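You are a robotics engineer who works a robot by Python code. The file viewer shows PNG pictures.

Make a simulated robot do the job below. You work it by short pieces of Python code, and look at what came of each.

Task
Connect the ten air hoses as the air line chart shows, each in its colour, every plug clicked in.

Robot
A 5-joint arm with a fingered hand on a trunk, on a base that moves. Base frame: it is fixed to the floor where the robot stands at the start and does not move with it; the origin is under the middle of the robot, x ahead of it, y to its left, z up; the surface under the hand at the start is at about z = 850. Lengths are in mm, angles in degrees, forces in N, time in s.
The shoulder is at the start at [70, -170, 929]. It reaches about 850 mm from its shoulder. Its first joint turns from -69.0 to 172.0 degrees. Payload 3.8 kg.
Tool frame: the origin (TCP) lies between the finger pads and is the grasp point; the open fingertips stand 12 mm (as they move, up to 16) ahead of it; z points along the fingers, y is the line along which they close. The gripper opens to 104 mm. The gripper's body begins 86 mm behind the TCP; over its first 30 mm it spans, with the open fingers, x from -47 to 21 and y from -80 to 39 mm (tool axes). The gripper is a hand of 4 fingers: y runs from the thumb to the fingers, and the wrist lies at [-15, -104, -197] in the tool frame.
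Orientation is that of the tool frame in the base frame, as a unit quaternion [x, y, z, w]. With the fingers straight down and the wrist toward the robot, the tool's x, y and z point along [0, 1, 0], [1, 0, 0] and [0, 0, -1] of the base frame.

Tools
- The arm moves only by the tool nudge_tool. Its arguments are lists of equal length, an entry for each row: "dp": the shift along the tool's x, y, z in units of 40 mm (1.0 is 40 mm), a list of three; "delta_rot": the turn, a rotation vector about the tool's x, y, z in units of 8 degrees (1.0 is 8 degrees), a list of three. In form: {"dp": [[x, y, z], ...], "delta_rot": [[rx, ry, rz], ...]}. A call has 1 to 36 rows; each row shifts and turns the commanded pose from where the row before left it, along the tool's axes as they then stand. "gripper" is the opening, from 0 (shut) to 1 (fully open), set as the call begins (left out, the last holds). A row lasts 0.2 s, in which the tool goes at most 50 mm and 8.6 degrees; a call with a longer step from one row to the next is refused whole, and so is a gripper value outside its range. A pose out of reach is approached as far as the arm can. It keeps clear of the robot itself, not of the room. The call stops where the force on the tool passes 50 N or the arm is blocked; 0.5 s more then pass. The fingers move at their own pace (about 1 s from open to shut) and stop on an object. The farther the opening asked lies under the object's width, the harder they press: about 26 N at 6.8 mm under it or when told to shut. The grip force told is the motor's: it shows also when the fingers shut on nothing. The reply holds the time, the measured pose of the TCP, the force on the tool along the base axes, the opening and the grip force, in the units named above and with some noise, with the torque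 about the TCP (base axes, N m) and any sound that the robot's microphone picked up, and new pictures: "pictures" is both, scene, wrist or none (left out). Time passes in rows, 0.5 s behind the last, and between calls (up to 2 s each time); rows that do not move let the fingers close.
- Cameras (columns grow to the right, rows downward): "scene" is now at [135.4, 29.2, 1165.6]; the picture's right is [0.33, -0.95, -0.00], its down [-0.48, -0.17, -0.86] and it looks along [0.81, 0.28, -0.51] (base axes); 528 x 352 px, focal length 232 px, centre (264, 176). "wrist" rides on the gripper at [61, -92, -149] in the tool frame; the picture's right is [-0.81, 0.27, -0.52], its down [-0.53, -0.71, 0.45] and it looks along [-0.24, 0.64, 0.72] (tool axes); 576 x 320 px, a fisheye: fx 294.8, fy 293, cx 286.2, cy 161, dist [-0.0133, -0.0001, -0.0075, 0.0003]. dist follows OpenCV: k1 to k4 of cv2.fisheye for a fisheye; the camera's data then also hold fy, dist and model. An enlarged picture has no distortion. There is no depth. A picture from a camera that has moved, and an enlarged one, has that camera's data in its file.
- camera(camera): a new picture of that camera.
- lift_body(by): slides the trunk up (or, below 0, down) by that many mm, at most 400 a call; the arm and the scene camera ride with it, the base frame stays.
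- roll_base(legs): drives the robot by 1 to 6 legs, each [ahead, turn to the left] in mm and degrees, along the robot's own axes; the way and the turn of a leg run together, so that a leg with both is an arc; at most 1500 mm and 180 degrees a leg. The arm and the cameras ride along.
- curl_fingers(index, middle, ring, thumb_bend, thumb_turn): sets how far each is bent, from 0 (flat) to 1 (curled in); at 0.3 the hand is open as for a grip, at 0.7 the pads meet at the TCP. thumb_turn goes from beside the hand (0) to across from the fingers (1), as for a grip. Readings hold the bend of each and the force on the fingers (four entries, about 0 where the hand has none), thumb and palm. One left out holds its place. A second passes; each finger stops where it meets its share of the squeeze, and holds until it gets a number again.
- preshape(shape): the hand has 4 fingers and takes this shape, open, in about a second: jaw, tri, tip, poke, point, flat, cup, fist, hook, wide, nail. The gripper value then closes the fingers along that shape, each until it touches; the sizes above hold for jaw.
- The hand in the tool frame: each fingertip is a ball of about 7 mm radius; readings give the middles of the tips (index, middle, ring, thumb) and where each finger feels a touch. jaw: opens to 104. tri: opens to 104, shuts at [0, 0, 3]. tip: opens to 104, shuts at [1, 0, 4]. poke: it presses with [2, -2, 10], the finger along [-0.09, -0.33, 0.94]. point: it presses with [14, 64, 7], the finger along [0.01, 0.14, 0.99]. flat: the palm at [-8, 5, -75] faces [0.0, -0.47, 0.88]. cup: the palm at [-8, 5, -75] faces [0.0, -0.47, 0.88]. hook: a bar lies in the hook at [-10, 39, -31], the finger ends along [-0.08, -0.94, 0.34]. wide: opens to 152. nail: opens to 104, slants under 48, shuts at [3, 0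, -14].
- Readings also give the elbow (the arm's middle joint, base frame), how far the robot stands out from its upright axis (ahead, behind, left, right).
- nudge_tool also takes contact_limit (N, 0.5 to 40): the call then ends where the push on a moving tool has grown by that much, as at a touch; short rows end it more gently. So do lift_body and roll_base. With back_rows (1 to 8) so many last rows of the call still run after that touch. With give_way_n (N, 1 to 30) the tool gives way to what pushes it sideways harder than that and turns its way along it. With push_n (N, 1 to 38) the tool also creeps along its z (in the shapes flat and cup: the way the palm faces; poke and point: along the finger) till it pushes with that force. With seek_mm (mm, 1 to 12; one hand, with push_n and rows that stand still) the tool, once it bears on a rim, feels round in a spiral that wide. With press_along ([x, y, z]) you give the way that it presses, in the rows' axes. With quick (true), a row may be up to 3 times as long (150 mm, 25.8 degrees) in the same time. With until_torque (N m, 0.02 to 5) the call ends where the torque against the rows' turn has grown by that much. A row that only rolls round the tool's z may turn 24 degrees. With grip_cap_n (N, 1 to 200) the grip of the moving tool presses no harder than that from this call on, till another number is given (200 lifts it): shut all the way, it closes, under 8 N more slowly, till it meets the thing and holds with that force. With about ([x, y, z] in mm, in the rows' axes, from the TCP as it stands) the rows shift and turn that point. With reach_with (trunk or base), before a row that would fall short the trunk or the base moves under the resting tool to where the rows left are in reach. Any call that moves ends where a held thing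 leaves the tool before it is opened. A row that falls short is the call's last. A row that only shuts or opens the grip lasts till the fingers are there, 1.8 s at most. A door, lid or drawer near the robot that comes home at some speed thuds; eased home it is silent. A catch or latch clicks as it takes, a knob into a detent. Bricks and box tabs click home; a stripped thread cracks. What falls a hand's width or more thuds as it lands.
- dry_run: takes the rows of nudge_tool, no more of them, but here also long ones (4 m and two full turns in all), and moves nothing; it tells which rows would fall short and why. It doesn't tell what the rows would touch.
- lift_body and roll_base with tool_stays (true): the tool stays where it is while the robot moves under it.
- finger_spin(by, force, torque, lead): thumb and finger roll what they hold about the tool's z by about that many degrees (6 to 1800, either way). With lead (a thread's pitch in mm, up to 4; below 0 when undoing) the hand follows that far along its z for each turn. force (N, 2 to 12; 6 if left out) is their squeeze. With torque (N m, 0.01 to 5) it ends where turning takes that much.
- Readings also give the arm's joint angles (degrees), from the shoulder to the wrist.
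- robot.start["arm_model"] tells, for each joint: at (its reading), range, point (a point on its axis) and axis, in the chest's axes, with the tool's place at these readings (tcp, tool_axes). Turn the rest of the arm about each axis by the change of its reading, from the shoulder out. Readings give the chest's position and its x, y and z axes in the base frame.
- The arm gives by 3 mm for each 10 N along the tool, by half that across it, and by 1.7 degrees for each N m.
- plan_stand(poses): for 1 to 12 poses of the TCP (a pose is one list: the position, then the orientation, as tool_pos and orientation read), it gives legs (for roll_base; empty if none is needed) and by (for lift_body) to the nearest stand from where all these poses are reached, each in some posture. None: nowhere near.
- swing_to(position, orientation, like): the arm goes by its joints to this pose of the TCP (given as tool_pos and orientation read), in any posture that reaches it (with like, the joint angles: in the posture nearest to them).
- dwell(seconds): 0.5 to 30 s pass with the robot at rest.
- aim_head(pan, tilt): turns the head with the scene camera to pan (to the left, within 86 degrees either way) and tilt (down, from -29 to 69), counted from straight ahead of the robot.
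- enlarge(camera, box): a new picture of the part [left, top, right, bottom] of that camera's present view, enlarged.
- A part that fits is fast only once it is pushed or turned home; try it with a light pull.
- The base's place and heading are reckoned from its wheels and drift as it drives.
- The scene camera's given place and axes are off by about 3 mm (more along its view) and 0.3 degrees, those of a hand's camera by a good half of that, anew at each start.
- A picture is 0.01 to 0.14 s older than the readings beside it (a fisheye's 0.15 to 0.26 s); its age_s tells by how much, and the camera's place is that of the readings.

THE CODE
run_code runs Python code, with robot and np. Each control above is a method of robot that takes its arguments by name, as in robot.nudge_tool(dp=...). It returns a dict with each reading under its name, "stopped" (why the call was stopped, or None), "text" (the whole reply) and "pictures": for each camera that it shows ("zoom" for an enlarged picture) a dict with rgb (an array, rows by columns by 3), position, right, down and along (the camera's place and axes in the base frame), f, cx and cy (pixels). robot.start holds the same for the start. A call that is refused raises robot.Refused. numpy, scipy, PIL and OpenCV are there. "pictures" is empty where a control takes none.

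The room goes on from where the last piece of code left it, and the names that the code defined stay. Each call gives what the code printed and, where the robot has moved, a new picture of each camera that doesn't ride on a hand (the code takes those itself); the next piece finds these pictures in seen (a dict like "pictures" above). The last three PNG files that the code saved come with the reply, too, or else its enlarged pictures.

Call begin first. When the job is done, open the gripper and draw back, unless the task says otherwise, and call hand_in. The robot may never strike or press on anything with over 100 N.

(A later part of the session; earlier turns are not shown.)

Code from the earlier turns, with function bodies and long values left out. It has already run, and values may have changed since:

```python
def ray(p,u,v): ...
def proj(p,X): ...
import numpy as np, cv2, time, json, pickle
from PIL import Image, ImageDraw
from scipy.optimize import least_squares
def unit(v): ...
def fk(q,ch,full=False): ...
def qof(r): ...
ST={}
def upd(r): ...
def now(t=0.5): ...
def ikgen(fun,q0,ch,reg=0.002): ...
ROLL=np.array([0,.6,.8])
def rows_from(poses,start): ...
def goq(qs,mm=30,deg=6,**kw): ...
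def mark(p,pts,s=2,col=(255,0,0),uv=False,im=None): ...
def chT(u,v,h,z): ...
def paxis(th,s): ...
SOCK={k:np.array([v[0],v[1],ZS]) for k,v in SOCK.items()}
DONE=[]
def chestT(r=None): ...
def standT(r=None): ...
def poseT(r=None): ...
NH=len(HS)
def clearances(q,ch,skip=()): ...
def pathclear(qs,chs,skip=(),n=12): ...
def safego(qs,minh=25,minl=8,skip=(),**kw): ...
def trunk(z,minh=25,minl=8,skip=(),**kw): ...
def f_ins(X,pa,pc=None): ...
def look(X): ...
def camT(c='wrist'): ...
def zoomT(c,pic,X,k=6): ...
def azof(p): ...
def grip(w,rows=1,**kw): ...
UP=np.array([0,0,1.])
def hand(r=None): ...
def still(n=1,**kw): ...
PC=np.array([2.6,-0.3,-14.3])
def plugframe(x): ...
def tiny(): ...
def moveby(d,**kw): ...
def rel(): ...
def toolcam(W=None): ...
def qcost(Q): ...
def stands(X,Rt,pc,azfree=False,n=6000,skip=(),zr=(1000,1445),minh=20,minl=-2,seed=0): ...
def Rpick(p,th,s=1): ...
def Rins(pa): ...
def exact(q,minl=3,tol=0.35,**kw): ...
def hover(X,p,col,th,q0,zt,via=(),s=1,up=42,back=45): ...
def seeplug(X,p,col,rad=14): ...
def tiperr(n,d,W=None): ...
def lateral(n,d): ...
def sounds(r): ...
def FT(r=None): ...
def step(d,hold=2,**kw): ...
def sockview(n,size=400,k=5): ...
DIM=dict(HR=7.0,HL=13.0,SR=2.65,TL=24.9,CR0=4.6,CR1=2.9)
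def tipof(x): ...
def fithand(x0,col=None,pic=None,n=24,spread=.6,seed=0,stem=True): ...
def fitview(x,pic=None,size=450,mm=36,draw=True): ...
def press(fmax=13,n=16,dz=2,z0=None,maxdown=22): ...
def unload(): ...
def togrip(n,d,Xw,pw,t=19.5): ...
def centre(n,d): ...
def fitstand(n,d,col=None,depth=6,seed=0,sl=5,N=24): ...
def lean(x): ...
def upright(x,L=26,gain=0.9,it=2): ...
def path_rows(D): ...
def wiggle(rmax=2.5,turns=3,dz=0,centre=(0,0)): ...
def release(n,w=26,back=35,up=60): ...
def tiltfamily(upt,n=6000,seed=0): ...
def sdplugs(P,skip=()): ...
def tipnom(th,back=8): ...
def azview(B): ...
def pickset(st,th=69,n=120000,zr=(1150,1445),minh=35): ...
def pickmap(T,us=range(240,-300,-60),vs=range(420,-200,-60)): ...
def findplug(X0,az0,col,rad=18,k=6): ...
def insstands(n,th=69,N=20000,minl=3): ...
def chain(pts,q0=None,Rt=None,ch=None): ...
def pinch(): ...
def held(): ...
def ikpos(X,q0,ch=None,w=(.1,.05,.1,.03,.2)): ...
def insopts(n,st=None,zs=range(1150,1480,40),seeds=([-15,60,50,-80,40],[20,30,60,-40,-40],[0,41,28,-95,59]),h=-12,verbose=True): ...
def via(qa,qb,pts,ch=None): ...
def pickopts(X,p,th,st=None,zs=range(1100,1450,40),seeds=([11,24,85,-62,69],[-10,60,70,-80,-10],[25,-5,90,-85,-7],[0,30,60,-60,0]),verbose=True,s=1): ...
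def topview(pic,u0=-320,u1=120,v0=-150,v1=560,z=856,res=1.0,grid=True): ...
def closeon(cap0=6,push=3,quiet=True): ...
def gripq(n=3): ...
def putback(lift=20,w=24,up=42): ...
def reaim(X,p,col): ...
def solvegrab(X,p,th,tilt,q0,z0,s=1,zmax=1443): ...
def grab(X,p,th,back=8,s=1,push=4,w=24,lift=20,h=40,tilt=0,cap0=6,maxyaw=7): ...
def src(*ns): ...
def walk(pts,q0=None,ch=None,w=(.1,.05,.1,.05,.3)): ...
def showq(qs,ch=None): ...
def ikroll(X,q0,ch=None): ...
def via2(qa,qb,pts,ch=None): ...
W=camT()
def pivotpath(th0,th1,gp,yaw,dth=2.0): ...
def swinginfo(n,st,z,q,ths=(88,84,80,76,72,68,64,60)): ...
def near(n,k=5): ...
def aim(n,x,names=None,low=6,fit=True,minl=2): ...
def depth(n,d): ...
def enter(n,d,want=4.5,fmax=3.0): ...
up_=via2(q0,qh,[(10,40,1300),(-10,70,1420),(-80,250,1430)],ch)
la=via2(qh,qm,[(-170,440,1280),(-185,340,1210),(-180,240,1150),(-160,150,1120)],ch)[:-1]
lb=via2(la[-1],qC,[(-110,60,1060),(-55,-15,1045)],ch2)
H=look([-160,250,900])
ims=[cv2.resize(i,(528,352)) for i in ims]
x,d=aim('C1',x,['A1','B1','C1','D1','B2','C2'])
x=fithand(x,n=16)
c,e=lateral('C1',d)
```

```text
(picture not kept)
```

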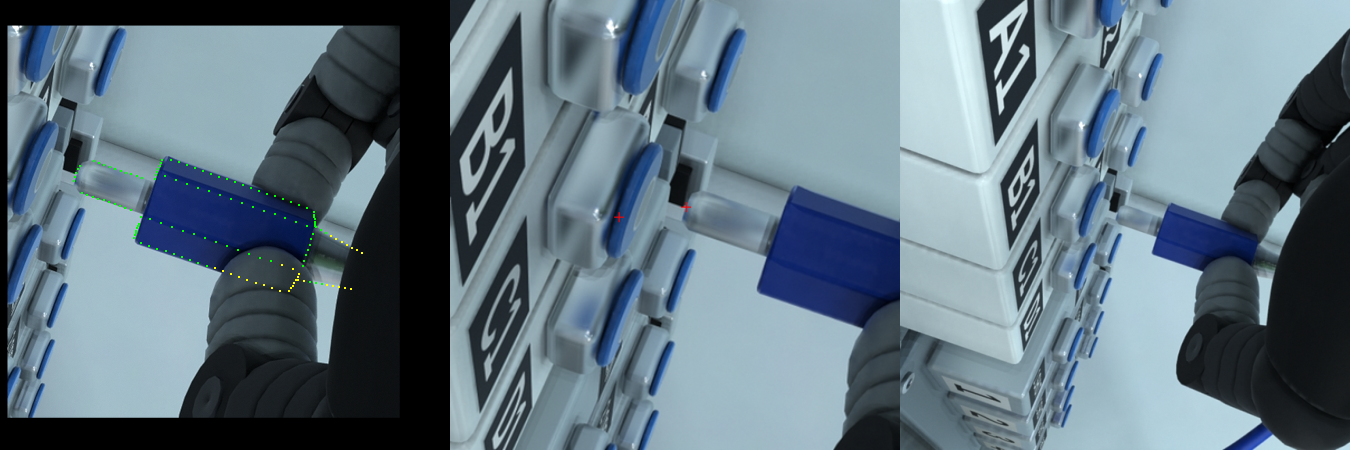

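```python
tiny()
lib='''
def blueprob(rgb):
    s=cv2.GaussianBlur(rgb.astype(np.float32),(0,0),1.0); a=(s[...,2]-s[...,0])/(s[...,2]+8); g=s[...,1]/(s[...,2]+1)
    return (np.clip((a-0.27)/0.22,0,1)*np.clip((g-0.38)/0.08,0,1)).astype(np.float32)
def ringmask(z,X,RO=7.8,RI=5.3,HT=2.0):
    h,w=z['rgb'].shape[:2]; m=np.zeros((h,w),np.uint8); a=np.linspace(0,2*np.pi,40,endpoint=False); C=np.c_[np.cos(a),np.sin(a),0*a]
    f=lambda Q:(proj(z,Q)*16).round().astype(np.int32)
    cv2.fillConvexPoly(m,cv2.convexHull(f(np.vstack([X+(RO-0.5)*C,X+RO*C-0.5*UP,X+RO*C-HT*UP]))),255,cv2.LINE_AA,4); full=m.copy()
    if (z['position']-X)[2]>0: cv2.fillConvexPoly(m,f(X+RI*C),0,cv2.LINE_AA,4)
    return m.astype(np.float32)/255,full
def ringmatch(z,X,rng=5.0):
    uv=proj(z,X); sc=np.linalg.norm(proj(z,X+unit(np.cross(X-z['position'],UP)))-uv); m,full=ringmask(z,X); k=int(1.6*sc)|1
    band=cv2.dilate(full,cv2.getStructuringElement(cv2.MORPH_ELLIPSE,(2*k+1,2*k+1)))>0
    if m.sum()<60: return None
    T=np.where(band,m-(1-m)*0.8,0).astype(np.float32); yy,xx=np.nonzero(band); y0,y1,x0,x1=yy.min(),yy.max()+1,xx.min(),xx.max()+1; R_=int(rng*sc)
    B=np.pad(blueprob(z['rgb']),R_); s=cv2.matchTemplate(B[y0:y1+2*R_,x0:x1+2*R_],T[y0:y1,x0:x1],cv2.TM_CCORR)/m.sum(); s=cv2.GaussianBlur(s,(0,0),1.0)
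    i,j=np.unravel_index(s.argmax(),s.shape)
    if not(0<i<2*R_ and 0<j<2*R_): return None
    di=(s[i-1,j]-s[i+1,j])/(2*(s[i-1,j]-2*s[i,j]+s[i+1,j])); dj=(s[i,j-1]-s[i,j+1])/(2*(s[i,j-1]-2*s[i,j]+s[i,j+1]))
    return uv+[j+dj-R_,i+di-R_],float(s[i,j])
def camfix2(n,names=None,d0=None,W=None,rng=None,sig=None,quiet=False,nmax=6):
    W=W or camT(); o=W['position']; rng=rng or (9 if d0 is None else 5); sig=sig or (8 if d0 is None else 2.0); d0=np.zeros(3) if d0 is None else np.array(d0); ob=[]; ims=[]
    names=names or sorted([m for m in SOCK if m not in DONE],key=lambda m: np.linalg.norm(SOCK[m]-SOCK[n])+0.35*np.linalg.norm(SOCK[m]-o))[:nmax+2]
    if n not in names: names=[n]+list(names)
    for m in sorted(names,key=lambda m:m!=n):
        if len(ob)>=nmax: break
        s=SOCK[m]-d0; u,v=proj(W,s); D=s-o
        if not(14<u<562 and 14<v<306) or D@W['along']<20: continue
        z=zoomT('wrist',W,s,float(np.clip(np.linalg.norm(D)/28,2,6))); r=ringmatch(z,s,rng)
        if r is None or r[1]<0.42: continue
        ob.append((m,ray(z,*r[0])[1],r[1]))
        if m==n: ST['zr']=z; ST['uvr']=r[0]
    if not ob: print('no rings'); return None
    def f(d): return np.concatenate([np.cross(SOCK[m]-o-d,r_)/(0.12 if m==n else 0.3) for m,r_,s_ in ob]+[(d-d0)/sig])
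    s=least_squares(f,d0,loss='soft_l1'); res=[np.linalg.norm(np.cross(SOCK[m]-o-s.x,r_)) for m,r_,s_ in ob]; ST['seen']=n in [a[0] for a in ob]; ST['W']=W
    if not quiet: print('fix',s.x.round(1),' '.join(f'{a[0]}:{a[2]:.2f}/{b:.1f}' for a,b in zip(ob,res)))
    return s.x
def ringview(n,d,size=450):
    W=camT(); X=SOCK[n]-d; z=zoomT('wrist',W,X+8*UP,5); m,full=ringmask(z,X); im=z['rgb'].copy(); cs,_=cv2.findContours((m>0.5).astype(np.uint8),cv2.RETR_LIST,cv2.CHAIN_APPROX_NONE)
    for c in cs:
        for u,v in c[::4,0]: im[v,u]=(255,255,0)
    P,R=toolcam(W); z=dict(z,rgb=im); return cv2.resize(np.array(mark(z,[X,P+R@ST['tip'][0]],1)),(size,size))
'''
open('lib49.py','w').write(lib); exec(lib)
for i in range(3):
    d2=camfix2('C1',d0=d); print(tiperr('C1',d2,ST['W'])[0])
Image.fromarray(ringview('C1',d2,600)).save('a.png')
```

```text
fix [ 3.1 -1.6 -2.3] C1:0.67/0.0 B1:0.68/0.1 D1:0.67/0.3 C2:0.71/0.0 A1:0.69/0.1 B2:0.70/0.1
[-0.41  3.88  6.19]
fix [ 3.1 -1.6 -2.3] C1:0.67/0.0 B1:0.67/0.1 D1:0.68/0.3 C2:0.71/0.0 A1:0.69/0.1 B2:0.70/0.1
[-0.41  3.88  6.19]
fix [ 3.1 -1.6 -2.3] C1:0.67/0.0 B1:0.68/0.1 D1:0.68/0.3 C2:0.71/0.0 A1:0.69/0.1 B2:0.70/0.1
[-0.41  3.88  6.19]
at 967 s; hardest press of base, trunk or arm so far: 42 N; pictures: t.png, a.png
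```

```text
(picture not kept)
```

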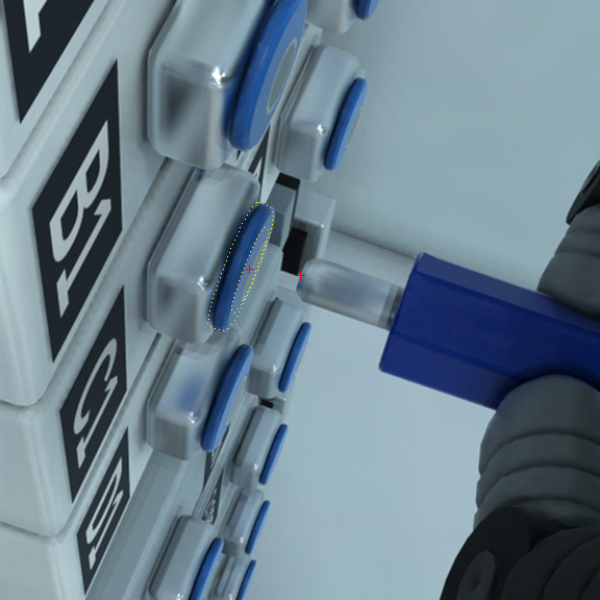

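```python
tiny()
def where(n,quiet=True):
    d=camfix2(n,d0=ST['d'],quiet=quiet,nmax=5)
    if d is None: d=ST['d']
    ST['d']=d; return tiperr(n,d,ST['W'])[0]
ST['d']=d2; e=where('C1')
for kind,v in (('s',None),('s',None),('s',None),('0',None),('t',3),('t',-3),('t',3),('t',-3),('s',None)):
    p0=poseT()[0]
    if kind=='s': v=-e*[1,1,0]; step(v,2)
    elif kind=='0': v=np.zeros(3); step(v,2)
    else: upd(robot.lift_body(by=v)); v=v*UP
    e2=where('C1'); print(kind,'cmd',v.round(1),'true',(e2-e).round(1),'read',(poseT()[0]-p0).round(1),'now',e2.round(1),'d',ST['d'].round(1)); e=e2
```

```text
s cmd [ 0.3 -3.8 -0. ] true [ 0.7 -2.9 -0.3] read [ 0.1 -3.4 -1.9] now [0.3 0.8 5.9] d [ 3.9 -0.9 -0.2]
s cmd [-0.3 -0.8 -0. ] true [-0.8 -1.3  0.5] read [-0.6 -1.6  1.3] now [-0.4 -0.5  6.4] d [ 4.  -1.1  1. ]
s cmd [ 0.4  0.5 -0. ] true [ 0.1  1.  -0.3] read [0.4 1.5 0.8] now [-0.3  0.5  6.1] d [ 3.9 -1.6 -1.4]
0 cmd [0. 0. 0.] true [ 0.4 -0.1  0.7] read [ 0.1 -0.   0.2] now [0.1 0.4 6.8] d [ 4.1 -1.7 -1. ]
t cmd [0. 0. 3.] true [ 0.8 -0.5  2.3] read [0.5 0.5 1.2] now [ 0.8 -0.1  9.1] d [ 3.5 -1.5 -0.7]
t cmd [-0. -0. -3.] true [-0.3  0.2 -0.9] read [ 0.2 -1.3 -1. ] now [0.5 0.1 8.1] d [ 3.9 -0.9  1.1]
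t cmd [0. 0. 3.] true [0.1 0.2 1.1] read [-0.2 -0.3  1.8] now [0.6 0.3 9.2] d [ 4.7 -1.1 -0.9]
t cmd [-0. -0. -3.] true [-0.9  0.5 -2.4] read [-0.3  0.3 -2.5] now [-0.3  0.8  6.8] d [ 2.3 -1.  -0.2]
s cmd [ 0.3 -0.8 -0. ] true [ 0.7 -0.5  0.1] read [-0.1  0.1  0.1] now [0.4 0.3 6.9] d [ 3.1 -1.6 -0.2]
at 974 s; hardest press of base, trunk or arm so far: 42 N; pictures: scene, t.png
```

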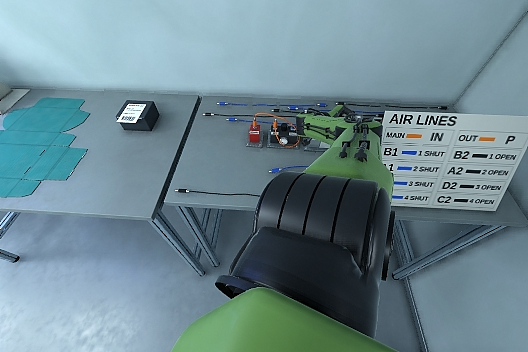

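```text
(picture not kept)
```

```python
tiny()
lib='''
def where(n,quiet=True):
    d=camfix2(n,d0=ST['d'],quiet=quiet,nmax=5)
    if d is None: d=ST['d']; ST['W']=camT()
    ST['d']=d; return tiperr(n,d,ST['W'])[0]
def viewdir(n): return unit((SOCK[n]-ST['d']-ST['W']['position'])*[1,1,0])
def servo(n,goal,tol=0.55,it=4):
    for i in range(it):
        e=where(n)-goal
        if np.linalg.norm(e[:2])<tol and abs(e[2])<1.2: break
        step(-e,2)
    return e+goal
BIAS=[0.0]
def aim(n,x,low=7,minl=2):
    now(); held(); x=fithand(x,n=20); ST['tip']=tipof(x)
    ST['d']=camfix2(n); e,ax=tiperr(n,ST['d'],ST['W'])
    exact(moveby(-e*[1,1,0]),mm=12); now(); e=where(n)
    trunk(standT()[3]-e[2]+low+3,minl=minl,skip=[n]); now(); x=fithand(x,n=10,spread=0.3); ST['tip']=tipof(x)
    e=where(n,False); ax=tiperr(n,ST['d'])[1]; print('over',n,e.round(1),'lean',np.degrees(-ax[:2]).round(1)); return x
def enter(n,x,want=4.5,fmax=3.5,offs=(0,1.8,-1.8,3.6,-3.6)):
    for k,off in enumerate(offs):
        where(n); a=viewdir(n)
        if k: step([0,0,3.5+max(0,FT()[2])],2); x=fithand(x,n=6,spread=0.3); ST['tip']=tipof(x)
        g=a*(off+BIAS[0]); e=servo(n,g+2.5*UP); log=[str(e.round(1))]
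        for i in range(8):
            step([0,0,-min(3.5 if i==0 else 2.0,want+e[2]+0.3)],2); e=where(n); F=FT(); log.append(f'{-e[2]:.1f}:{F[2]:.1f}')
            if -e[2]>want-0.6 or F[2]>fmax: break
        print('enter',off,' '.join(log),'at along %.1f side %.1f'%(e@a,e@np.cross(a,UP)))
        if -e[2]>3.0: return x
    step([0,0,8],2); raise Exception('not entered')
'''
open('lib50.py','w').write(lib); exec(lib)
x=fithand(x,n=10); ST['tip']=tipof(x)
x=enter('C1',x)
x=fithand(x,n=8,stem=False); print(gripq(1),FT())
Image.fromarray(np.hstack([fitview(x),ringview('C1',ST['d'])])).save('a.png')
```

```text
inhand th=-73.8 yaw=-2.4 roll=-26 tip=[35.6 -3.  -4.5] (+-0.0) score=0.45 axis-mid=[-0.   0.5  0.1] grip at -8.4
enter 0 [-0.2 -0.2  2.5] 0.4:1.0 2.5:2.2 3.5:3.1 5.5:3.5 at along 0.1 side 0.5
inhand th=-72.7 yaw=-1.8 roll=-24 tip=[35.  -2.9 -4.6] (+-0.0) score=0.42 axis-mid=[ 0.1  0.3 -0.4] grip at -7.8
(-0.4, 12.6, 26.1) [0.02 0.45 3.42]
at 980 s; hardest press of base, trunk or arm so far: 42 N; pictures: scene, t.png, a.png
```

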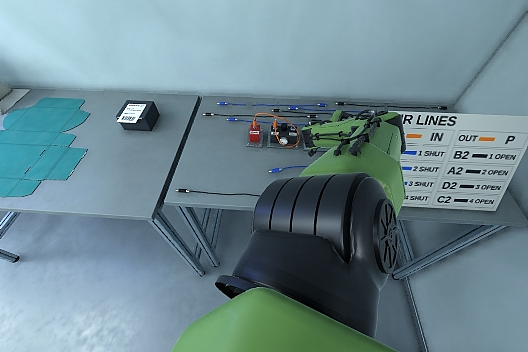

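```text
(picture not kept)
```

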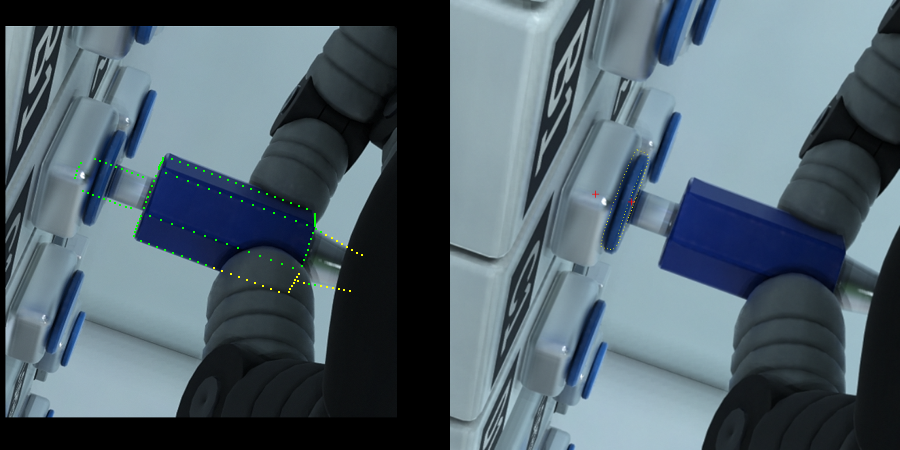

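```python
tiny()
lib='''
def snapped(r): return any('snap' in s or 'click' in s for s in sounds(r))
def griperr(n):
    where(n); P,R=toolcam(ST['W']); return P+R@ST['gp']+ST['d']-SOCK[n]
def seat(n,fmax=15,gain=0.7,nmax=14):
    log=[]
    for i in range(nmax):
        g=griperr(n); dep=-tiperr(n,ST['d'],ST['W'])[0][2]; F=FT(); log.append(f'{dep:.1f}:{F[2]:.1f}({g[0]:.1f},{g[1]:.1f})')
        if F[2]>fmax or dep>16: break
        r=step(np.r_[-gain*np.clip(g[:2],-1.5,1.5),-2.2],2)
        if sounds(r): log.append(str(sounds(r)))
        if snapped(r): print(' '.join(log)); return True
        if r['stopped']: log.append(r['stopped']); break
    print(' '.join(log)); g=griperr(n)
    return wiggle(2.0,3,centre=tuple(-g[:2]))
'''
open('lib51.py','w').write(lib); exec(lib)
ok=seat('C1'); print(ok,FT())
x=fithand(x,n=8,stem=False); print(gripq(1))
Image.fromarray(np.hstack([fitview(x),ringview('C1',ST['d'])])).save('a.png')
```

```text
5.5:3.4(-0.5,-0.1) 6.0:5.4(-0.7,0.7) 6.8:7.1(-0.2,-0.4) 8.1:9.8(-0.1,-0.1) 8.7:11.2(0.4,-0.2) ['heard: snap']
True [0.38 0.94 9.94]
inhand th=-72.9 yaw=-3.0 roll=-25 tip=[34.5 -3.3 -4.6] (+-0.0) score=0.42 axis-mid=[ 0.1  0.3 -0.2] grip at -7.7
(-0.1, 12.4, 26.0)
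at 984 s; hardest press of base, trunk or arm so far: 42 N; pictures: scene, t.png, a.png
```

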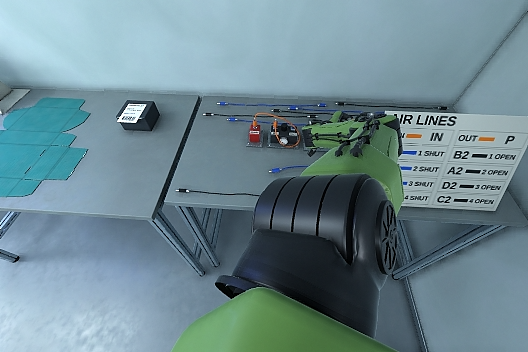

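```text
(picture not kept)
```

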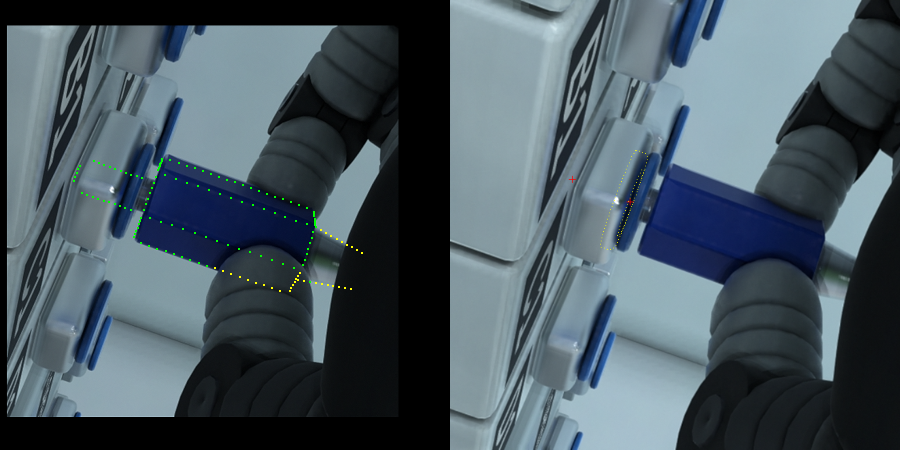

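```python
tiny()
for i in range(3):
    r=step([0,0,-2],2); x=fithand(x,n=4,spread=0.3,stem=False); ST['tip']=tipof(x); print(-where('C1')[2].round(1),FT().round(1),sounds(r))
    if FT()[2]>14: break
i1=ringview('C1',ST['d'],330)
release('C1'); now()
W=camT()
Image.fromarray(np.hstack([i1,ST['fin'],cv2.resize(W['rgb'],(594,330))])).save('a.png'); print(pinch(),qof(ST['r']),standT())
```

```text
inhand th=-72.8 yaw=-2.6 roll=-24 tip=[34.7 -3.3 -5.1] (+-0.5) score=0.41 axis-mid=[ 0.2 -0.1 -0.7] grip at -7.3
10.8 [ 0.7  0.6 10.1] []
inhand th=-74.1 yaw=-1.3 roll=-22 tip=[34.9 -2.3 -5.7] (+-0.6) score=0.33 axis-mid=[ 0.2  0.2 -0.7] grip at -7.3
11.6 [ 0.2  1.4 11.9] []
inhand th=-72.4 yaw=-3.0 roll=-25 tip=[33.6 -2.8 -4.3] (+-6.7) score=0.35 axis-mid=[-0.1  0.2  0.3] grip at -7.4
11.3 [ 1.8  1.6 16.3] []
Traceback (most recent call last):
  File "code151", line 6, in <module>
    release('C1'); now()
    ~~~~~~~^^^^^^
Refused: row 1 steps farther than a row can; nothing moved
at 986 s; hardest press of base, trunk or arm so far: 42 N; pictures: scene, t.png
```

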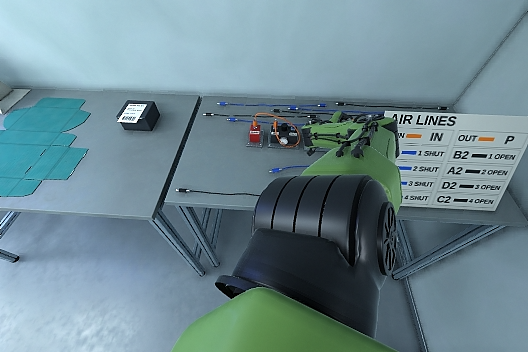

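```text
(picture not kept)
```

```python
tiny()
lib='''
def step(d,hold=2,**kw):
    ch=chestT(); q0=qof(ST['r']); P,R=fk(q0,ch); tip,pa=ST['tip']; ax=R@pa; d=np.array(d,float); k=max(1,int(np.ceil(np.linalg.norm(d)/4))); q=q0; Ps=[]
    for i in range(k):
        X=P+R@tip+d*(i+1)/k; q,e=ikgen(lambda P2,R2: np.r_[P2+R2@tip-X,200*(R2@pa-ax)],q,ch); Ps.append(fk(q,ch))
    dp,dr=rows_from(Ps,(P,R))
    return upd(robot.nudge_tool(dp=dp+[[0,0,0]]*hold,delta_rot=dr+[[0,0,0]]*hold,**kw))
def lift(by,**kw): return upd(robot.lift_body(by=float(by),**kw))
def pulltest(n):
    log=[]; snd=[]
    for i in range(8):
        now(); F=FT(); log.append(round(F[2],1))
        if F[2]<-3.5: break
        r=lift(np.clip(0.6*(F[2]+5),2.5,8)); snd+=sounds(r)
    dep=-where(n)[2]; ST['fin']=ringview(n,ST['d'],330); print('pull',log,'depth %.1f'%dep,snd); ok=F[2]<-3.0
    if ok:
        for i in range(3):
            lift(min(-1.5,0.6*FT()[2])); now()
            if FT()[2]>-1.2: break
    return ok
def letgo(n,w=26,up=45):
    grip(w,3,grip_cap_n=200)
    if n not in DONE: DONE.append(n)
    ST['tip']=(PC,poseT()[1].T@-UP); r=lift(up,contact_limit=4); now(); print('let go',FT().round(1),r['stopped'] or '',sounds(r))
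'''
open('lib52.py','w').write(lib); exec(lib)
if pulltest('C1'): letgo('C1')
W=camT()
Image.fromarray(np.hstack([i1,ST['fin'],cv2.resize(W['rgb'],(594,330))])).save('a.png'); print(pinch(),qof(ST['r']),standT())
```

```text
pull [np.float64(16.7), np.float64(2.3), np.float64(-6.1)] depth 7.8 []
let go [ 0.2  0.5 -1.1]  []
[ -4.16 -84.75 978.05] [-31.8  63.9  57.4 -71.6  51.1] [-771.85  147.39   69.11 1378.4 ]
at 995 s; hardest press of base, trunk or arm so far: 42 N; pictures: scene, t.png, a.png
```

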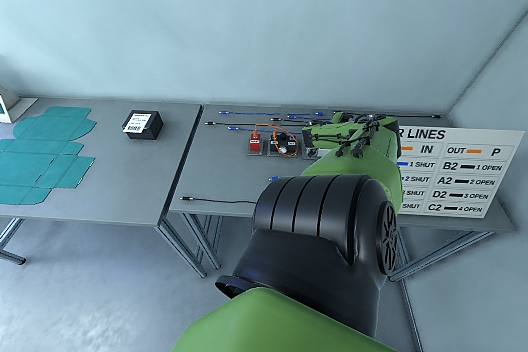

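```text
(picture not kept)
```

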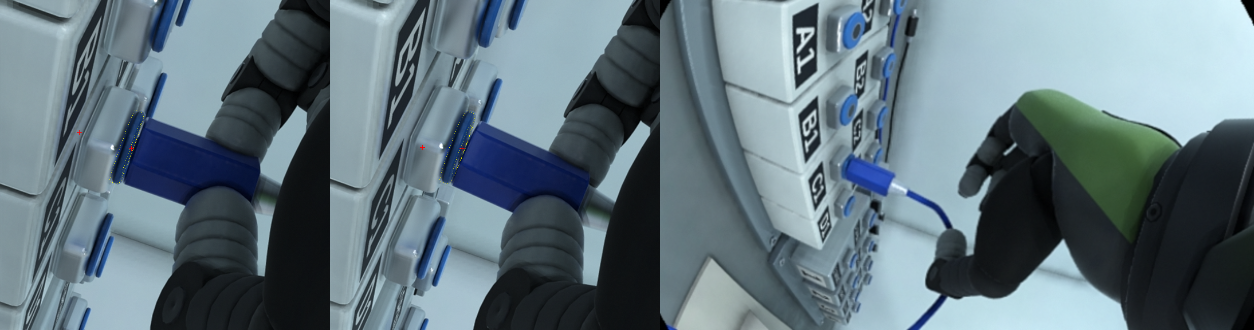

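```python
tiny()
P,R=poseT(); bk=-unit(R[:,2]*[1,1,0]); step(bk*40+UP*10,1); print(FT().round(1))
trunk(1470,minl=0); now(); print(pinch(),qof(ST['r']))
qs=via2(qof(ST['r']),[-20,50,110,-95,75],[(-40,30,1120),(-100,150,1120)]); showq(qs)
safego(qs,mm=30); now()
H=look([-120,100,860]); W=camT()
Image.fromarray(np.hstack([topview(W,-320,150,-250,450),topview(H,-320,150,-250,450)])).save('a.png')
```

```text
[ 0.   0.1 -0.4]
[  -6.89  -46.08 1082.25] [-28.8  64.4  62.5 -78.1  48.5]
[-37.  71.  84. -93.  57.] [ -40.   30. 1120.] x [ 0.07  0.32 -0.94] z [ 0.21 -0.93 -0.3 ]
[-34.  71. 106. -99.  66.] [-100.  150. 1120.] x [-0.02  0.6  -0.8 ] z [ 0.35 -0.75 -0.56]
[-20  50 110 -95  75] [-188.  254. 1038.] x [-0.03  0.93 -0.35] z [ 0.13 -0.35 -0.93]
at 1005 s; hardest press of base, trunk or arm so far: 42 N; pictures: scene, t.png, a.png
```

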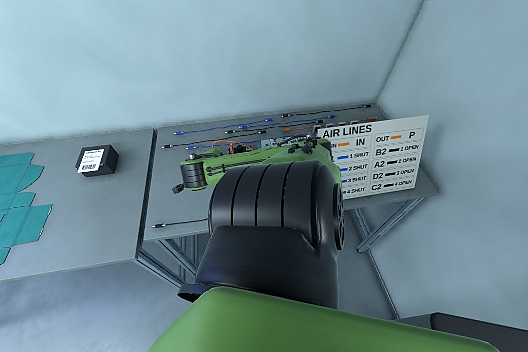

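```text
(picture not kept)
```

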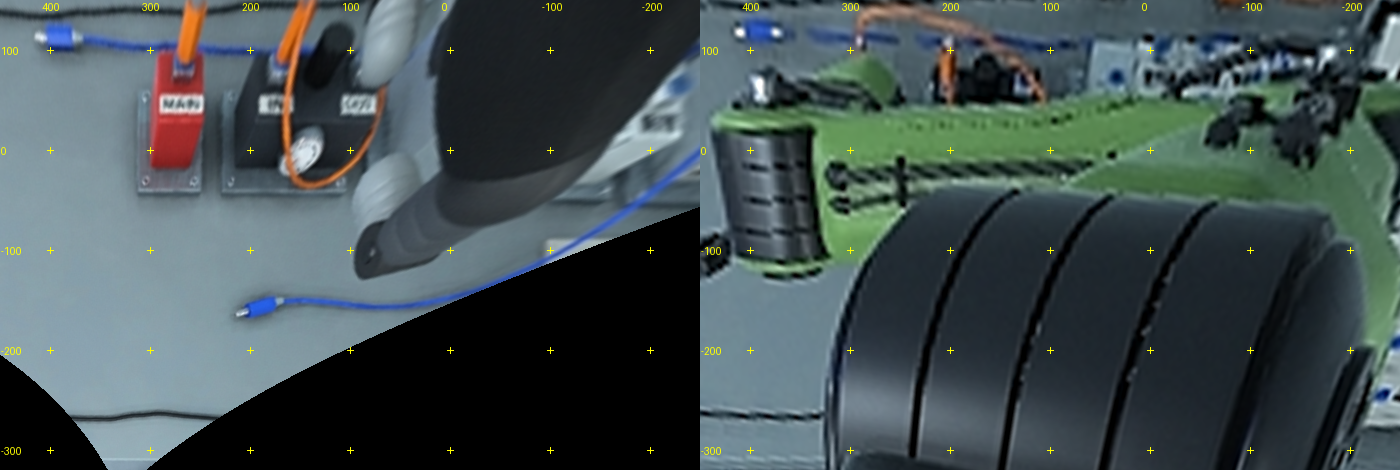

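```python
tiny()
X,p=seeplug(np.array([-157,188,856.1]),np.array([np.cos(np.radians(108)),np.sin(np.radians(108)),0]),'b')
o=pickopts(X,p,88,zs=range(1200,1450,20),seeds=([-40,70,90,-40,100],[-10,50,100,-80,70],[0,20,60,-10,60]))
T=stands(X+2*UP-8*p,Rpick(p,88),PC,n=12000); print(len(T))
D=np.hypot(T[:,0]+772,T[:,1]-147)+4*np.abs(T[:,2]-69)+100*T[:,12]
for t in T[np.argsort(D)[:6]]: print(t.round(1).tolist())
for th in (68,62):
    T4=insstands('4S',th,N=30000); print(th,len(T4))
    for t in T4[:5]: print(t.round(1).tolist())
```

```text
plug [-157.17  189.82  856.1 ] az 107.3 score 179 off [-0.08 -0.46  0.43]
cost 0.47 z 1360 [-52.  70.  95. -33. 113.] hard 165 {'th': 86.7, 'yaw': 0.3, 'tilt': 0.5}
cost 0.98 z 1340 [-60.  81.  99. -38. 126.] hard 176 {'th': 89.6, 'yaw': -0.5, 'tilt': -0.2}
1055
[-773.8, 149.7, 70.0, 1365.7, -53.0, 69.6, 92.8, -32.4, 113.7, 166.4, 6.3, 58.6, 0.1, 20.0]
[-748.4, 167.3, 66.8, 1381.3, -47.8, 62.3, 94.6, -34.4, 102.6, 159.9, 6.3, 89.0, 0.0, 20.0]
[-739.6, 152.1, 67.2, 1370.6, -49.1, 64.3, 98.6, -38.1, 105.3, 150.3, 6.3, 90.8, 0.0, 20.0]
[-730.9, 138.4, 67.6, 1356.5, -51.2, 67.6, 103.0, -41.8, 109.4, 140.6, 6.3, 93.7, 0.1, 20.0]
[-768.4, 118.9, 74.0, 1371.6, -53.0, 67.9, 92.8, -34.6, 115.6, 162.6, 6.3, 51.7, 0.1, 20.0]
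[-783.8, 165.7, 67.1, 1350.8, -55.2, 74.9, 93.5, -30.7, 117.2, 170.8, 6.3, 56.7, 0.3, 20.0]
68 23
[-402.5, 56.3, 40.6, 1468.0, -6.6, 42.3, 34.8, -92.1, 59.2, 37.8, 8.5, 60.1, 1.0, -117.2]
[-423.9, 15.6, 44.4, 1472.1, 0.7, 41.4, 24.0, -91.5, 59.8, 48.8, 8.5, 69.9, 1.0, -120.3]
[-409.6, 74.9, 44.0, 1472.8, -5.2, 42.9, 23.0, -81.9, 58.4, 49.3, 8.5, 56.8, 1.0, -114.5]
[-399.5, 112.2, 41.2, 1457.9, -5.4, 45.0, 22.5, -80.0, 56.2, 47.9, 8.5, 45.7, 1.2, -115.5]
[-406.1, 35.8, 41.4, 1465.1, 3.1, 42.2, 21.1, -91.6, 59.1, 55.9, 8.5, 61.2, 1.2, -125.1]
62 23
[-349.0, 107.6, 26.8, 1442.7, 8.1, 44.5, 26.3, -96.3, 59.3, 55.9, 26.6, 40.5, 1.0, -138.3]
[-440.6, -60.8, 39.4, 1467.9, 11.8, 38.4, 27.9, -104.7, 66.8, 43.4, 26.6, 101.6, 1.5, -131.9]
[-351.3, 100.7, 25.9, 1423.8, 14.7, 45.6, 20.1, -99.4, 59.5, 63.7, 26.6, 47.7, 1.5, -146.0]
[-318.4, 82.2, 21.6, 1450.7, 6.7, 40.9, 36.8, -106.0, 63.2, 44.8, 26.6, 34.5, 1.6, -144.0]
[-457.8, 70.5, 43.7, 1462.5, 0.2, 45.6, 20.6, -78.4, 57.3, 37.3, 24.7, 103.2, 1.9, -112.2]
at 1005 s; hardest press of base, trunk or arm so far: 42 N; pictures: t.png
```

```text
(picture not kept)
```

```python
tiny()
X,p=hover(X,p,'b',88,o[0][2],o[0][1])
x0=grab(X,p,88); now(1); print(gripq())
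x=fithand(x0); ST['tip']=tipof(x)
Image.fromarray(np.hstack([cv2.resize(ST['pv'],(450,450)),fitview(x)])).save('a.png')
```

```text
pick q [-52.  70.  95. -33. 113.] {'th': 86.7, 'yaw': 0.3, 'tilt': 0.5}
plug [-157.54  189.26  856.1 ] az 107.0 score 180 off [-0.46 -1.28 -0.07]
grab [87.9, 0.0, 0.1] down [1.  2.4 2.2] (1.7, 0.1) on table (1.9, 14.6, 26.2) lifted (1.2, 13.9, 25.7)
(1.3, 13.8, 26.1)
inhand th=-90.2 yaw=-3.0 roll=-21 tip=[ 34.5  -4.  -15.6] (+-0.1) score=0.38 axis-mid=[-0.  -0.2  0.1] grip at -7.0
at 1023 s; hardest press of base, trunk or arm so far: 42 N; pictures: scene, t.png, a.png
```

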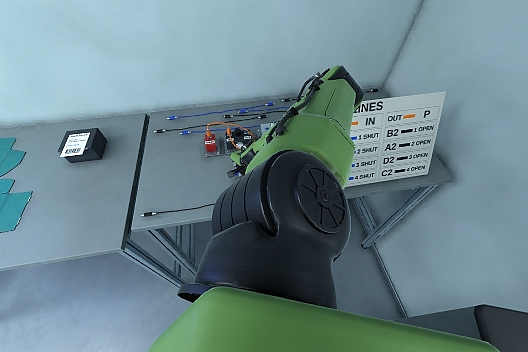

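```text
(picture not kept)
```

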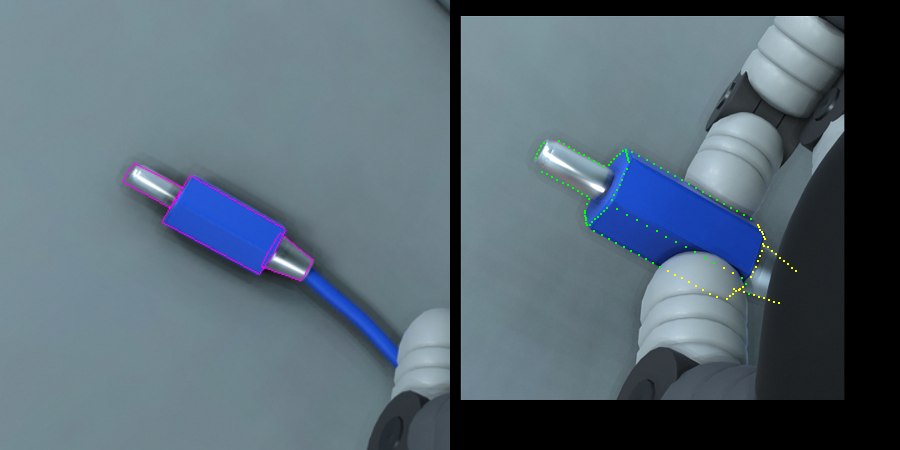

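```python
tiny()
lib='''
def ikroll(X,q0,ch=None):
    ch=ch or chestT(); q0=np.array(q0,float); lo=np.array([-60,-14,25,-106,-165]); hi=np.array([150,82,134,106,165.])
    s=least_squares(lambda y: np.r_[(lambda P,R:P+R@PC-X)(*fk(y,ch)),np.array([.2,.2,.2,.4,3])*(y-q0)],np.clip(q0,lo+.1,hi-.1),bounds=(lo,hi)); return s.x
def pivotplan(n,th1=57,st=None,zs=range(1150,1260,8),seed=[-35,79,79,-90,42]):
    st=standT() if st is None else st; tip,pa=ST['tip']; th0=np.degrees(np.arctan2(pa[0],pa[2])); out=[]
    for z in zs:
        ch=chT(*st[:3],z); q0,e=ikgen(f_ins(SOCK[n]-5*UP,pa,pc=tip),seed,ch)
        if e>0.3: continue
        q=q0; P,R=fk(q,ch); X0=P+R@ST['gp']; L=[]
        for th in np.linspace(th0,th1,9):
            q,e=ikgen(f_ins(X0,unit(paxis(th,1)+[0,pa[1],0]),pc=ST['gp']),q,ch)
            if e>0.3: break
            a,b=clearances(q,ch); L.append(np.r_[q,b[2:NH].min(),a.min(),b[NH:].min(),azof(fk(q,ch)[1]@ROLL)])
        if len(L)<9: continue
        L=np.array(L); sing=np.abs(np.diff(L[:,0])).max()
        out.append((qcost(L[:,:5]).max()+(0.2*max(0,14-L[1:,5].min()))**2+(0.05*max(0,55-L[:,6].min()))**2+(0.15*max(0,sing-9))**2,z,q0,L))
    out.sort(key=lambda a:a[0]); c,z,q0,L=out[0]
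    print('pivot plan cost %.2f z %d'%(c,z),q0.round(),L[-1,:5].round(),'low',L[:,5].round(),'hard %.0f'%L[:,6].min()); return q0,z
def pivot(n,x,th1=57,cap=6):
    gp=ST['gp'].copy(); dn=poseT()[1].T@-UP; th0=np.degrees(np.arctan2(dn[0],dn[2])); back=(plugframe(x)[0]-gp)@plugframe(x)[1]
    qs=pivotpath(th0,th1,gp,dn[1]); c=pathclear([qof(ST['r'])]+qs,chestT(),n=2); assert c[1]>2 and c[0]>25,c
    still(3,gripper=0,grip_cap_n=cap); k=int(np.ceil(len(qs)/3)); log=[]
    for i in range(0,len(qs),k):
        goq(qs[i:i+k],mm=5,deg=3); now(); held(); log.append(FT().round(1).tolist())
    still(4,gripper=0,grip_cap_n=200); lift(10); s=sounds(ST['r']); f=FT()[2]; lift(60); now(1.5)
    x=np.array(x); x[3]=-th1-8; x[:3]=gp+back*plugframe(x)[1]; print('pivot F',log,'out',round(f,1),s); x=fithand(x,n=24); ST['tip']=tipof(x); print(gripq(2)); return x
'''
open('lib53.py','w').write(lib); exec(lib)
qP,zP=pivotplan('P')
zt=zP+200; ch=chT(*standT()[:3],zt)
trunk(1470,minl=0); held(); q0=qof(ST['r']); print(pinch())
q1=ikroll(np.array([-140,150,1080.]),q0+[0,0,0,-25,-15]); showq([q1])
ch=chT(*standT()[:3],1400); qs=via2(q1,qP,[(-110,120,1050),(-50,80,1090)],ch); showq([q1]+qs,ch); print(pathclear([q0,q1],chestT()),pathclear([q1]+qs,ch))
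```

```text
pivot plan cost 1.75 z 1206 [-50.  85.  82. -88.  53.] [ 12.  67.  48. -98.  33.] low [ 0. 10. 21. 25. 16. 11. 15. 20. 13.] hard 125
[-154.71  183.79  970.68]
[-57.  82. 114. -88. 101.] [-139.  150. 1078.] x [-0.13  0.8  -0.59] z [ 0.43 -0.49 -0.76]
[-57.  82. 114. -88. 101.] [-139.  150. 1010.] x [-0.13  0.8  -0.59] z [ 0.43 -0.49 -0.76]
[-54.  82. 111. -98.  85.] [-110.  120. 1049.] x [-0.02  0.58 -0.81] z [ 0.48 -0.71 -0.52]
[-50.  82.  98. -99.  69.] [ -50.   80. 1090.] x [ 0.09  0.33 -0.94] z [ 0.43 -0.87 -0.26]
[-50.  85.  82. -88.  53.] [  23.   40. 1131.] x [ 0.05  0.02 -1.  ] z [ 0.41 -0.91  0.  ]
(np.float64(205.5), np.float64(110.9), np.float64(251.2)) (np.float64(163.7), np.float64(139.5), np.float64(205.7))
at 1024 s; hardest press of base, trunk or arm so far: 42 N; pictures: scene, t.png
```

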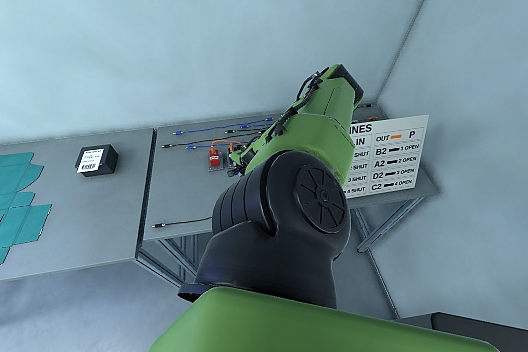

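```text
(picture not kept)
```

```python
tiny()
lib='''
THMAX=[86.0]
def tipof(x):
    c,p,_,_=plugframe(x); y=np.array(x,float); y[3]=max(y[3],-THMAX[0]); return c+DIM['TL']*p,plugframe(y)[1]
'''
open('lib54.py','w').write(lib); exec(lib)
x=fithand(x,n=12); ST['tip']=tipof(x); qP,zP=pivotplan('P')
qs=via2(q1,qP,[(-110,120,1050),(-50,80,1090)],ch)
safego(q1,mm=20,deg=4); trunk(1400); safego(qs,mm=20,deg=4); trunk(zP+100); held()
W=camT(); i0=cv2.resize(W['rgb'],(810,450))
x=aim('P',x); x=enter('P',x)
x=fithand(x,n=8,stem=False); print(gripq(1),FT())
Image.fromarray(np.hstack([i0,ringview('P',ST['d'])])).save('a.png')
```

```text
inhand th=-90.3 yaw=-2.8 roll=-22 tip=[ 34.4  -3.9 -15.7] (+-0.0) score=0.42 axis-mid=[-0.  -0.2  0.1] grip at -6.9
pivot plan cost 0.75 z 1214 [-42.  81.  80. -87.  48.] [ 12.  67.  48. -97.  34.] low [11. 20. 26. 24. 15. 13. 18. 20. 13.] hard 127
inhand th=-87.8 yaw=1.8 roll=-16 tip=[ 34.4  -0.5 -12.6] (+-0.0) score=0.42 axis-mid=[-0.1  0.   1.7] grip at -6.2
fix [ 4.1 -2.   0.3] P:0.60/0.0 A1:0.61/0.0 A2:0.62/0.0 B1:0.61/0.2 B2:0.60/0.1 C2:0.58/0.0
inhand th=-86.5 yaw=-2.2 roll=-20 tip=[ 34.5  -3.9 -14.7] (+-0.0) score=0.43 axis-mid=[ 0.1 -0.7 -1.4] grip at -6.9
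fix [ 3.2 -0.7  0.4] P:0.82/0.0 A1:0.75/0.2 A2:0.58/0.1 OUT:0.80/0.2 B1:0.81/0.1
over P [-4.7  1.4 10.3] lean [4.1 1. ]
enter 0 [-0.3 -0.   2.4] 0.9:1.7 1.6:5.2 at along -0.7 side -0.7
inhand th=-87.3 yaw=1.2 roll=-16 tip=[ 34.3  -0.9 -12. ] (+-0.0) score=0.42 axis-mid=[-0.1  0.3  1.8] grip at -5.9
enter 1.8 [ 1.2 -0.7  2.5] 1.1:-0.0 2.9:2.2 4.1:3.9 at along 1.5 side 0.0
inhand th=-88.4 yaw=-0.8 roll=-12 tip=[ 34.   -2.2 -13.2] (+-0.2) score=0.42 axis-mid=[-0.   0.1  1.2] grip at -5.5
(0.6, 13.1, 26.9) [-0.31 -0.2   3.94]
at 1047 s; hardest press of base, trunk or arm so far: 42 N; pictures: scene, t.png, a.png
```

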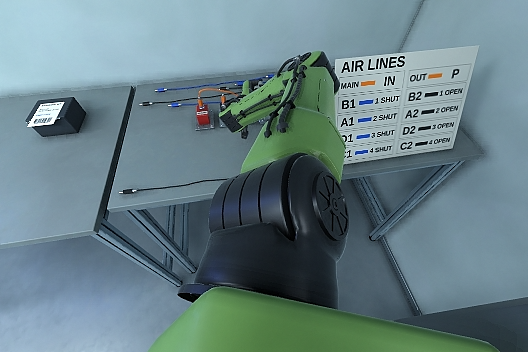

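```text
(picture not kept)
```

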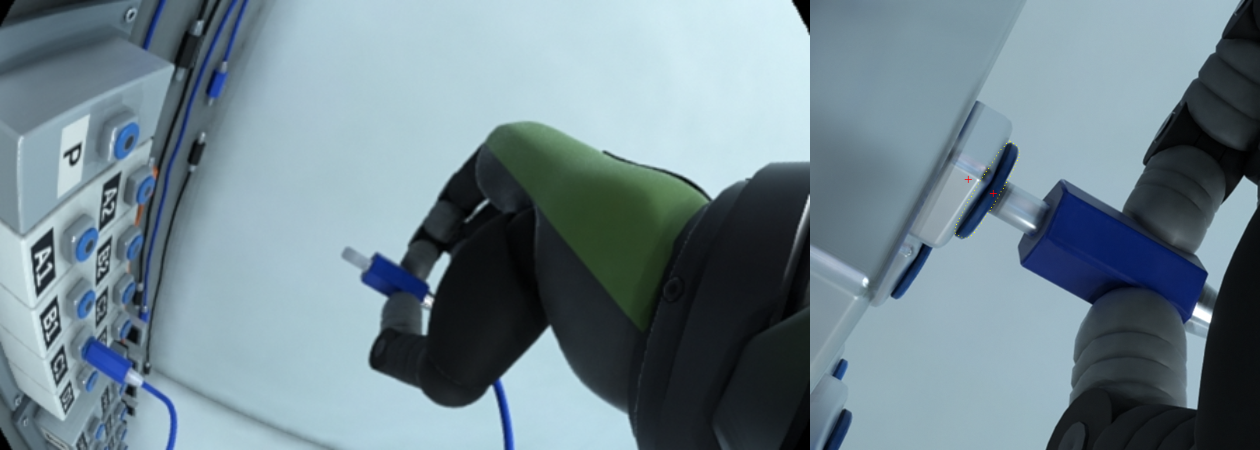

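```python
tiny()
x=pivot('P',x,57); now(2); x=fithand(x,n=12); ST['tip']=tipof(x); hand()
W=camT()
Image.fromarray(np.hstack([cv2.resize(W['rgb'],(810,450)),fitview(x)])).save('a.png')
```

```text
pivot F [[-0.8, 0.2, -0.4], [-0.4, -0.3, 1.2], [-0.5, -0.1, 1.4]] out -0.1 []
inhand th=-61.9 yaw=-2.3 roll=-30 tip=[30.4 -2.8  0.4] (+-0.0) score=0.39 axis-mid=[-0.   0.5  0. ] grip at -5.6
(2.4, 12.6, 26.1)
inhand th=-61.9 yaw=-2.4 roll=-30 tip=[30.4 -2.8  0.4] (+-0.2) score=0.39 axis-mid=[-0.   0.5  0.1] grip at -5.6
w 6.1 ff 26.1 [22.8, 0.0, 0.1, 0.1, 22.9, 0.0] tips [3.8, 9.6, -12.9] [3.2, -13.7, -15.1] touch [[3.8, 4.9, -10.7], None, None, [4.4, -8.3, -12.1]] F [0.1, -0.08, 0.0]
at 1064 s; hardest press of base, trunk or arm so far: 42 N; pictures: scene, t.png, a.png
```

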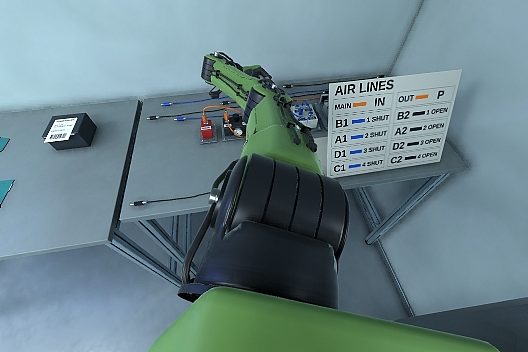

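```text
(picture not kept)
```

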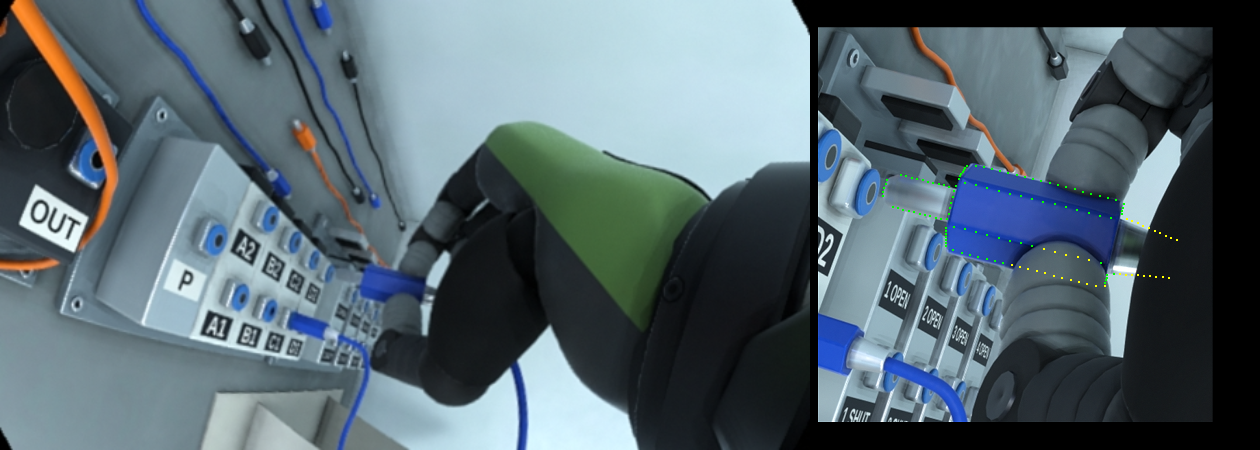

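```python
tiny()
for i in range(3): now(4); print(gripq(3)); x=fithand(x,n=6,spread=0.3)
ST['tip']=tipof(x)
def insstands2(n,N=40000,minl=3,seed=0):
    tip,pa=ST['tip']; return stands(SOCK[n]-12*UP,Rins(pa),tip,True,n=N,zr=(1000,1478),minl=minl,skip=[n],seed=seed)
T4=insstands2('4S',80000)
for t in T4[:10]: print(t.round(1).tolist())
```

```text
(2.3, 12.8, 26.5)
inhand th=-61.8 yaw=-3.5 roll=29 tip=[30.3 -3.3  0.7] (+-0.4) score=0.40 axis-mid=[-0.1  0.6  0.3] grip at -5.7
(2.6, 12.8, 26.1)
inhand th=-62.2 yaw=-2.1 roll=-30 tip=[30.5 -2.8  0.4] (+-0.0) score=0.40 axis-mid=[-0.1  0.4  0.2] grip at -5.7
(2.5, 13.2, 26.3)
inhand th=-62.7 yaw=-2.4 roll=-30 tip=[30.6 -2.9  0.2] (+-0.0) score=0.39 axis-mid=[-0.1  0.4  0.2] grip at -5.7
[-374.8, 65.8, 34.0, 1469.3, -0.6, 41.7, 33.2, -95.2, 64.2, 48.3, 17.9, 52.7, 0.5, -126.8]
[-384.7, 48.7, 36.0, 1473.7, 3.0, 41.1, 26.7, -93.8, 64.9, 57.7, 18.7, 56.3, 0.7, -128.3]
[-396.0, 69.9, 35.9, 1460.7, 0.3, 43.2, 30.3, -92.9, 62.5, 44.2, 17.3, 67.9, 0.7, -124.6]
[-355.0, 78.3, 29.6, 1452.8, 6.1, 42.6, 27.8, -98.6, 63.5, 54.4, 23.5, 46.7, 0.8, -136.9]
[-400.0, 73.1, 37.1, 1466.2, -4.6, 43.1, 35.3, -91.2, 62.8, 37.8, 17.2, 68.3, 0.9, -119.0]
[-353.5, 14.9, 29.6, 1472.7, 5.3, 37.6, 35.6, -106.8, 69.0, 48.3, 23.5, 45.1, 1.0, -138.5]
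[-377.0, 2.0, 33.0, 1472.5, 9.5, 38.2, 26.8, -103.3, 68.7, 59.2, 23.5, 58.1, 1.1, -138.3]
[-419.8, -36.8, 39.5, 1474.4, 6.7, 38.3, 30.3, -103.2, 68.3, 44.6, 19.4, 80.7, 1.1, -129.5]
[-352.8, 108.0, 33.4, 1474.0, -12.2, 42.7, 43.2, -89.7, 64.3, 42.5, 17.2, 32.6, 1.2, -116.9]
[-398.1, 71.5, 39.0, 1469.8, 2.5, 43.1, 20.1, -85.7, 62.6, 61.9, 17.2, 60.6, 1.2, -123.7]
at 1081 s; hardest press of base, trunk or arm so far: 42 N; pictures: scene, t.png
```

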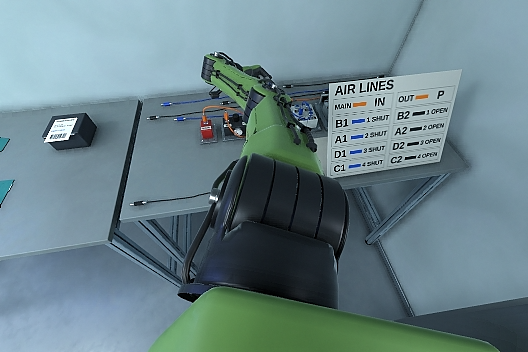

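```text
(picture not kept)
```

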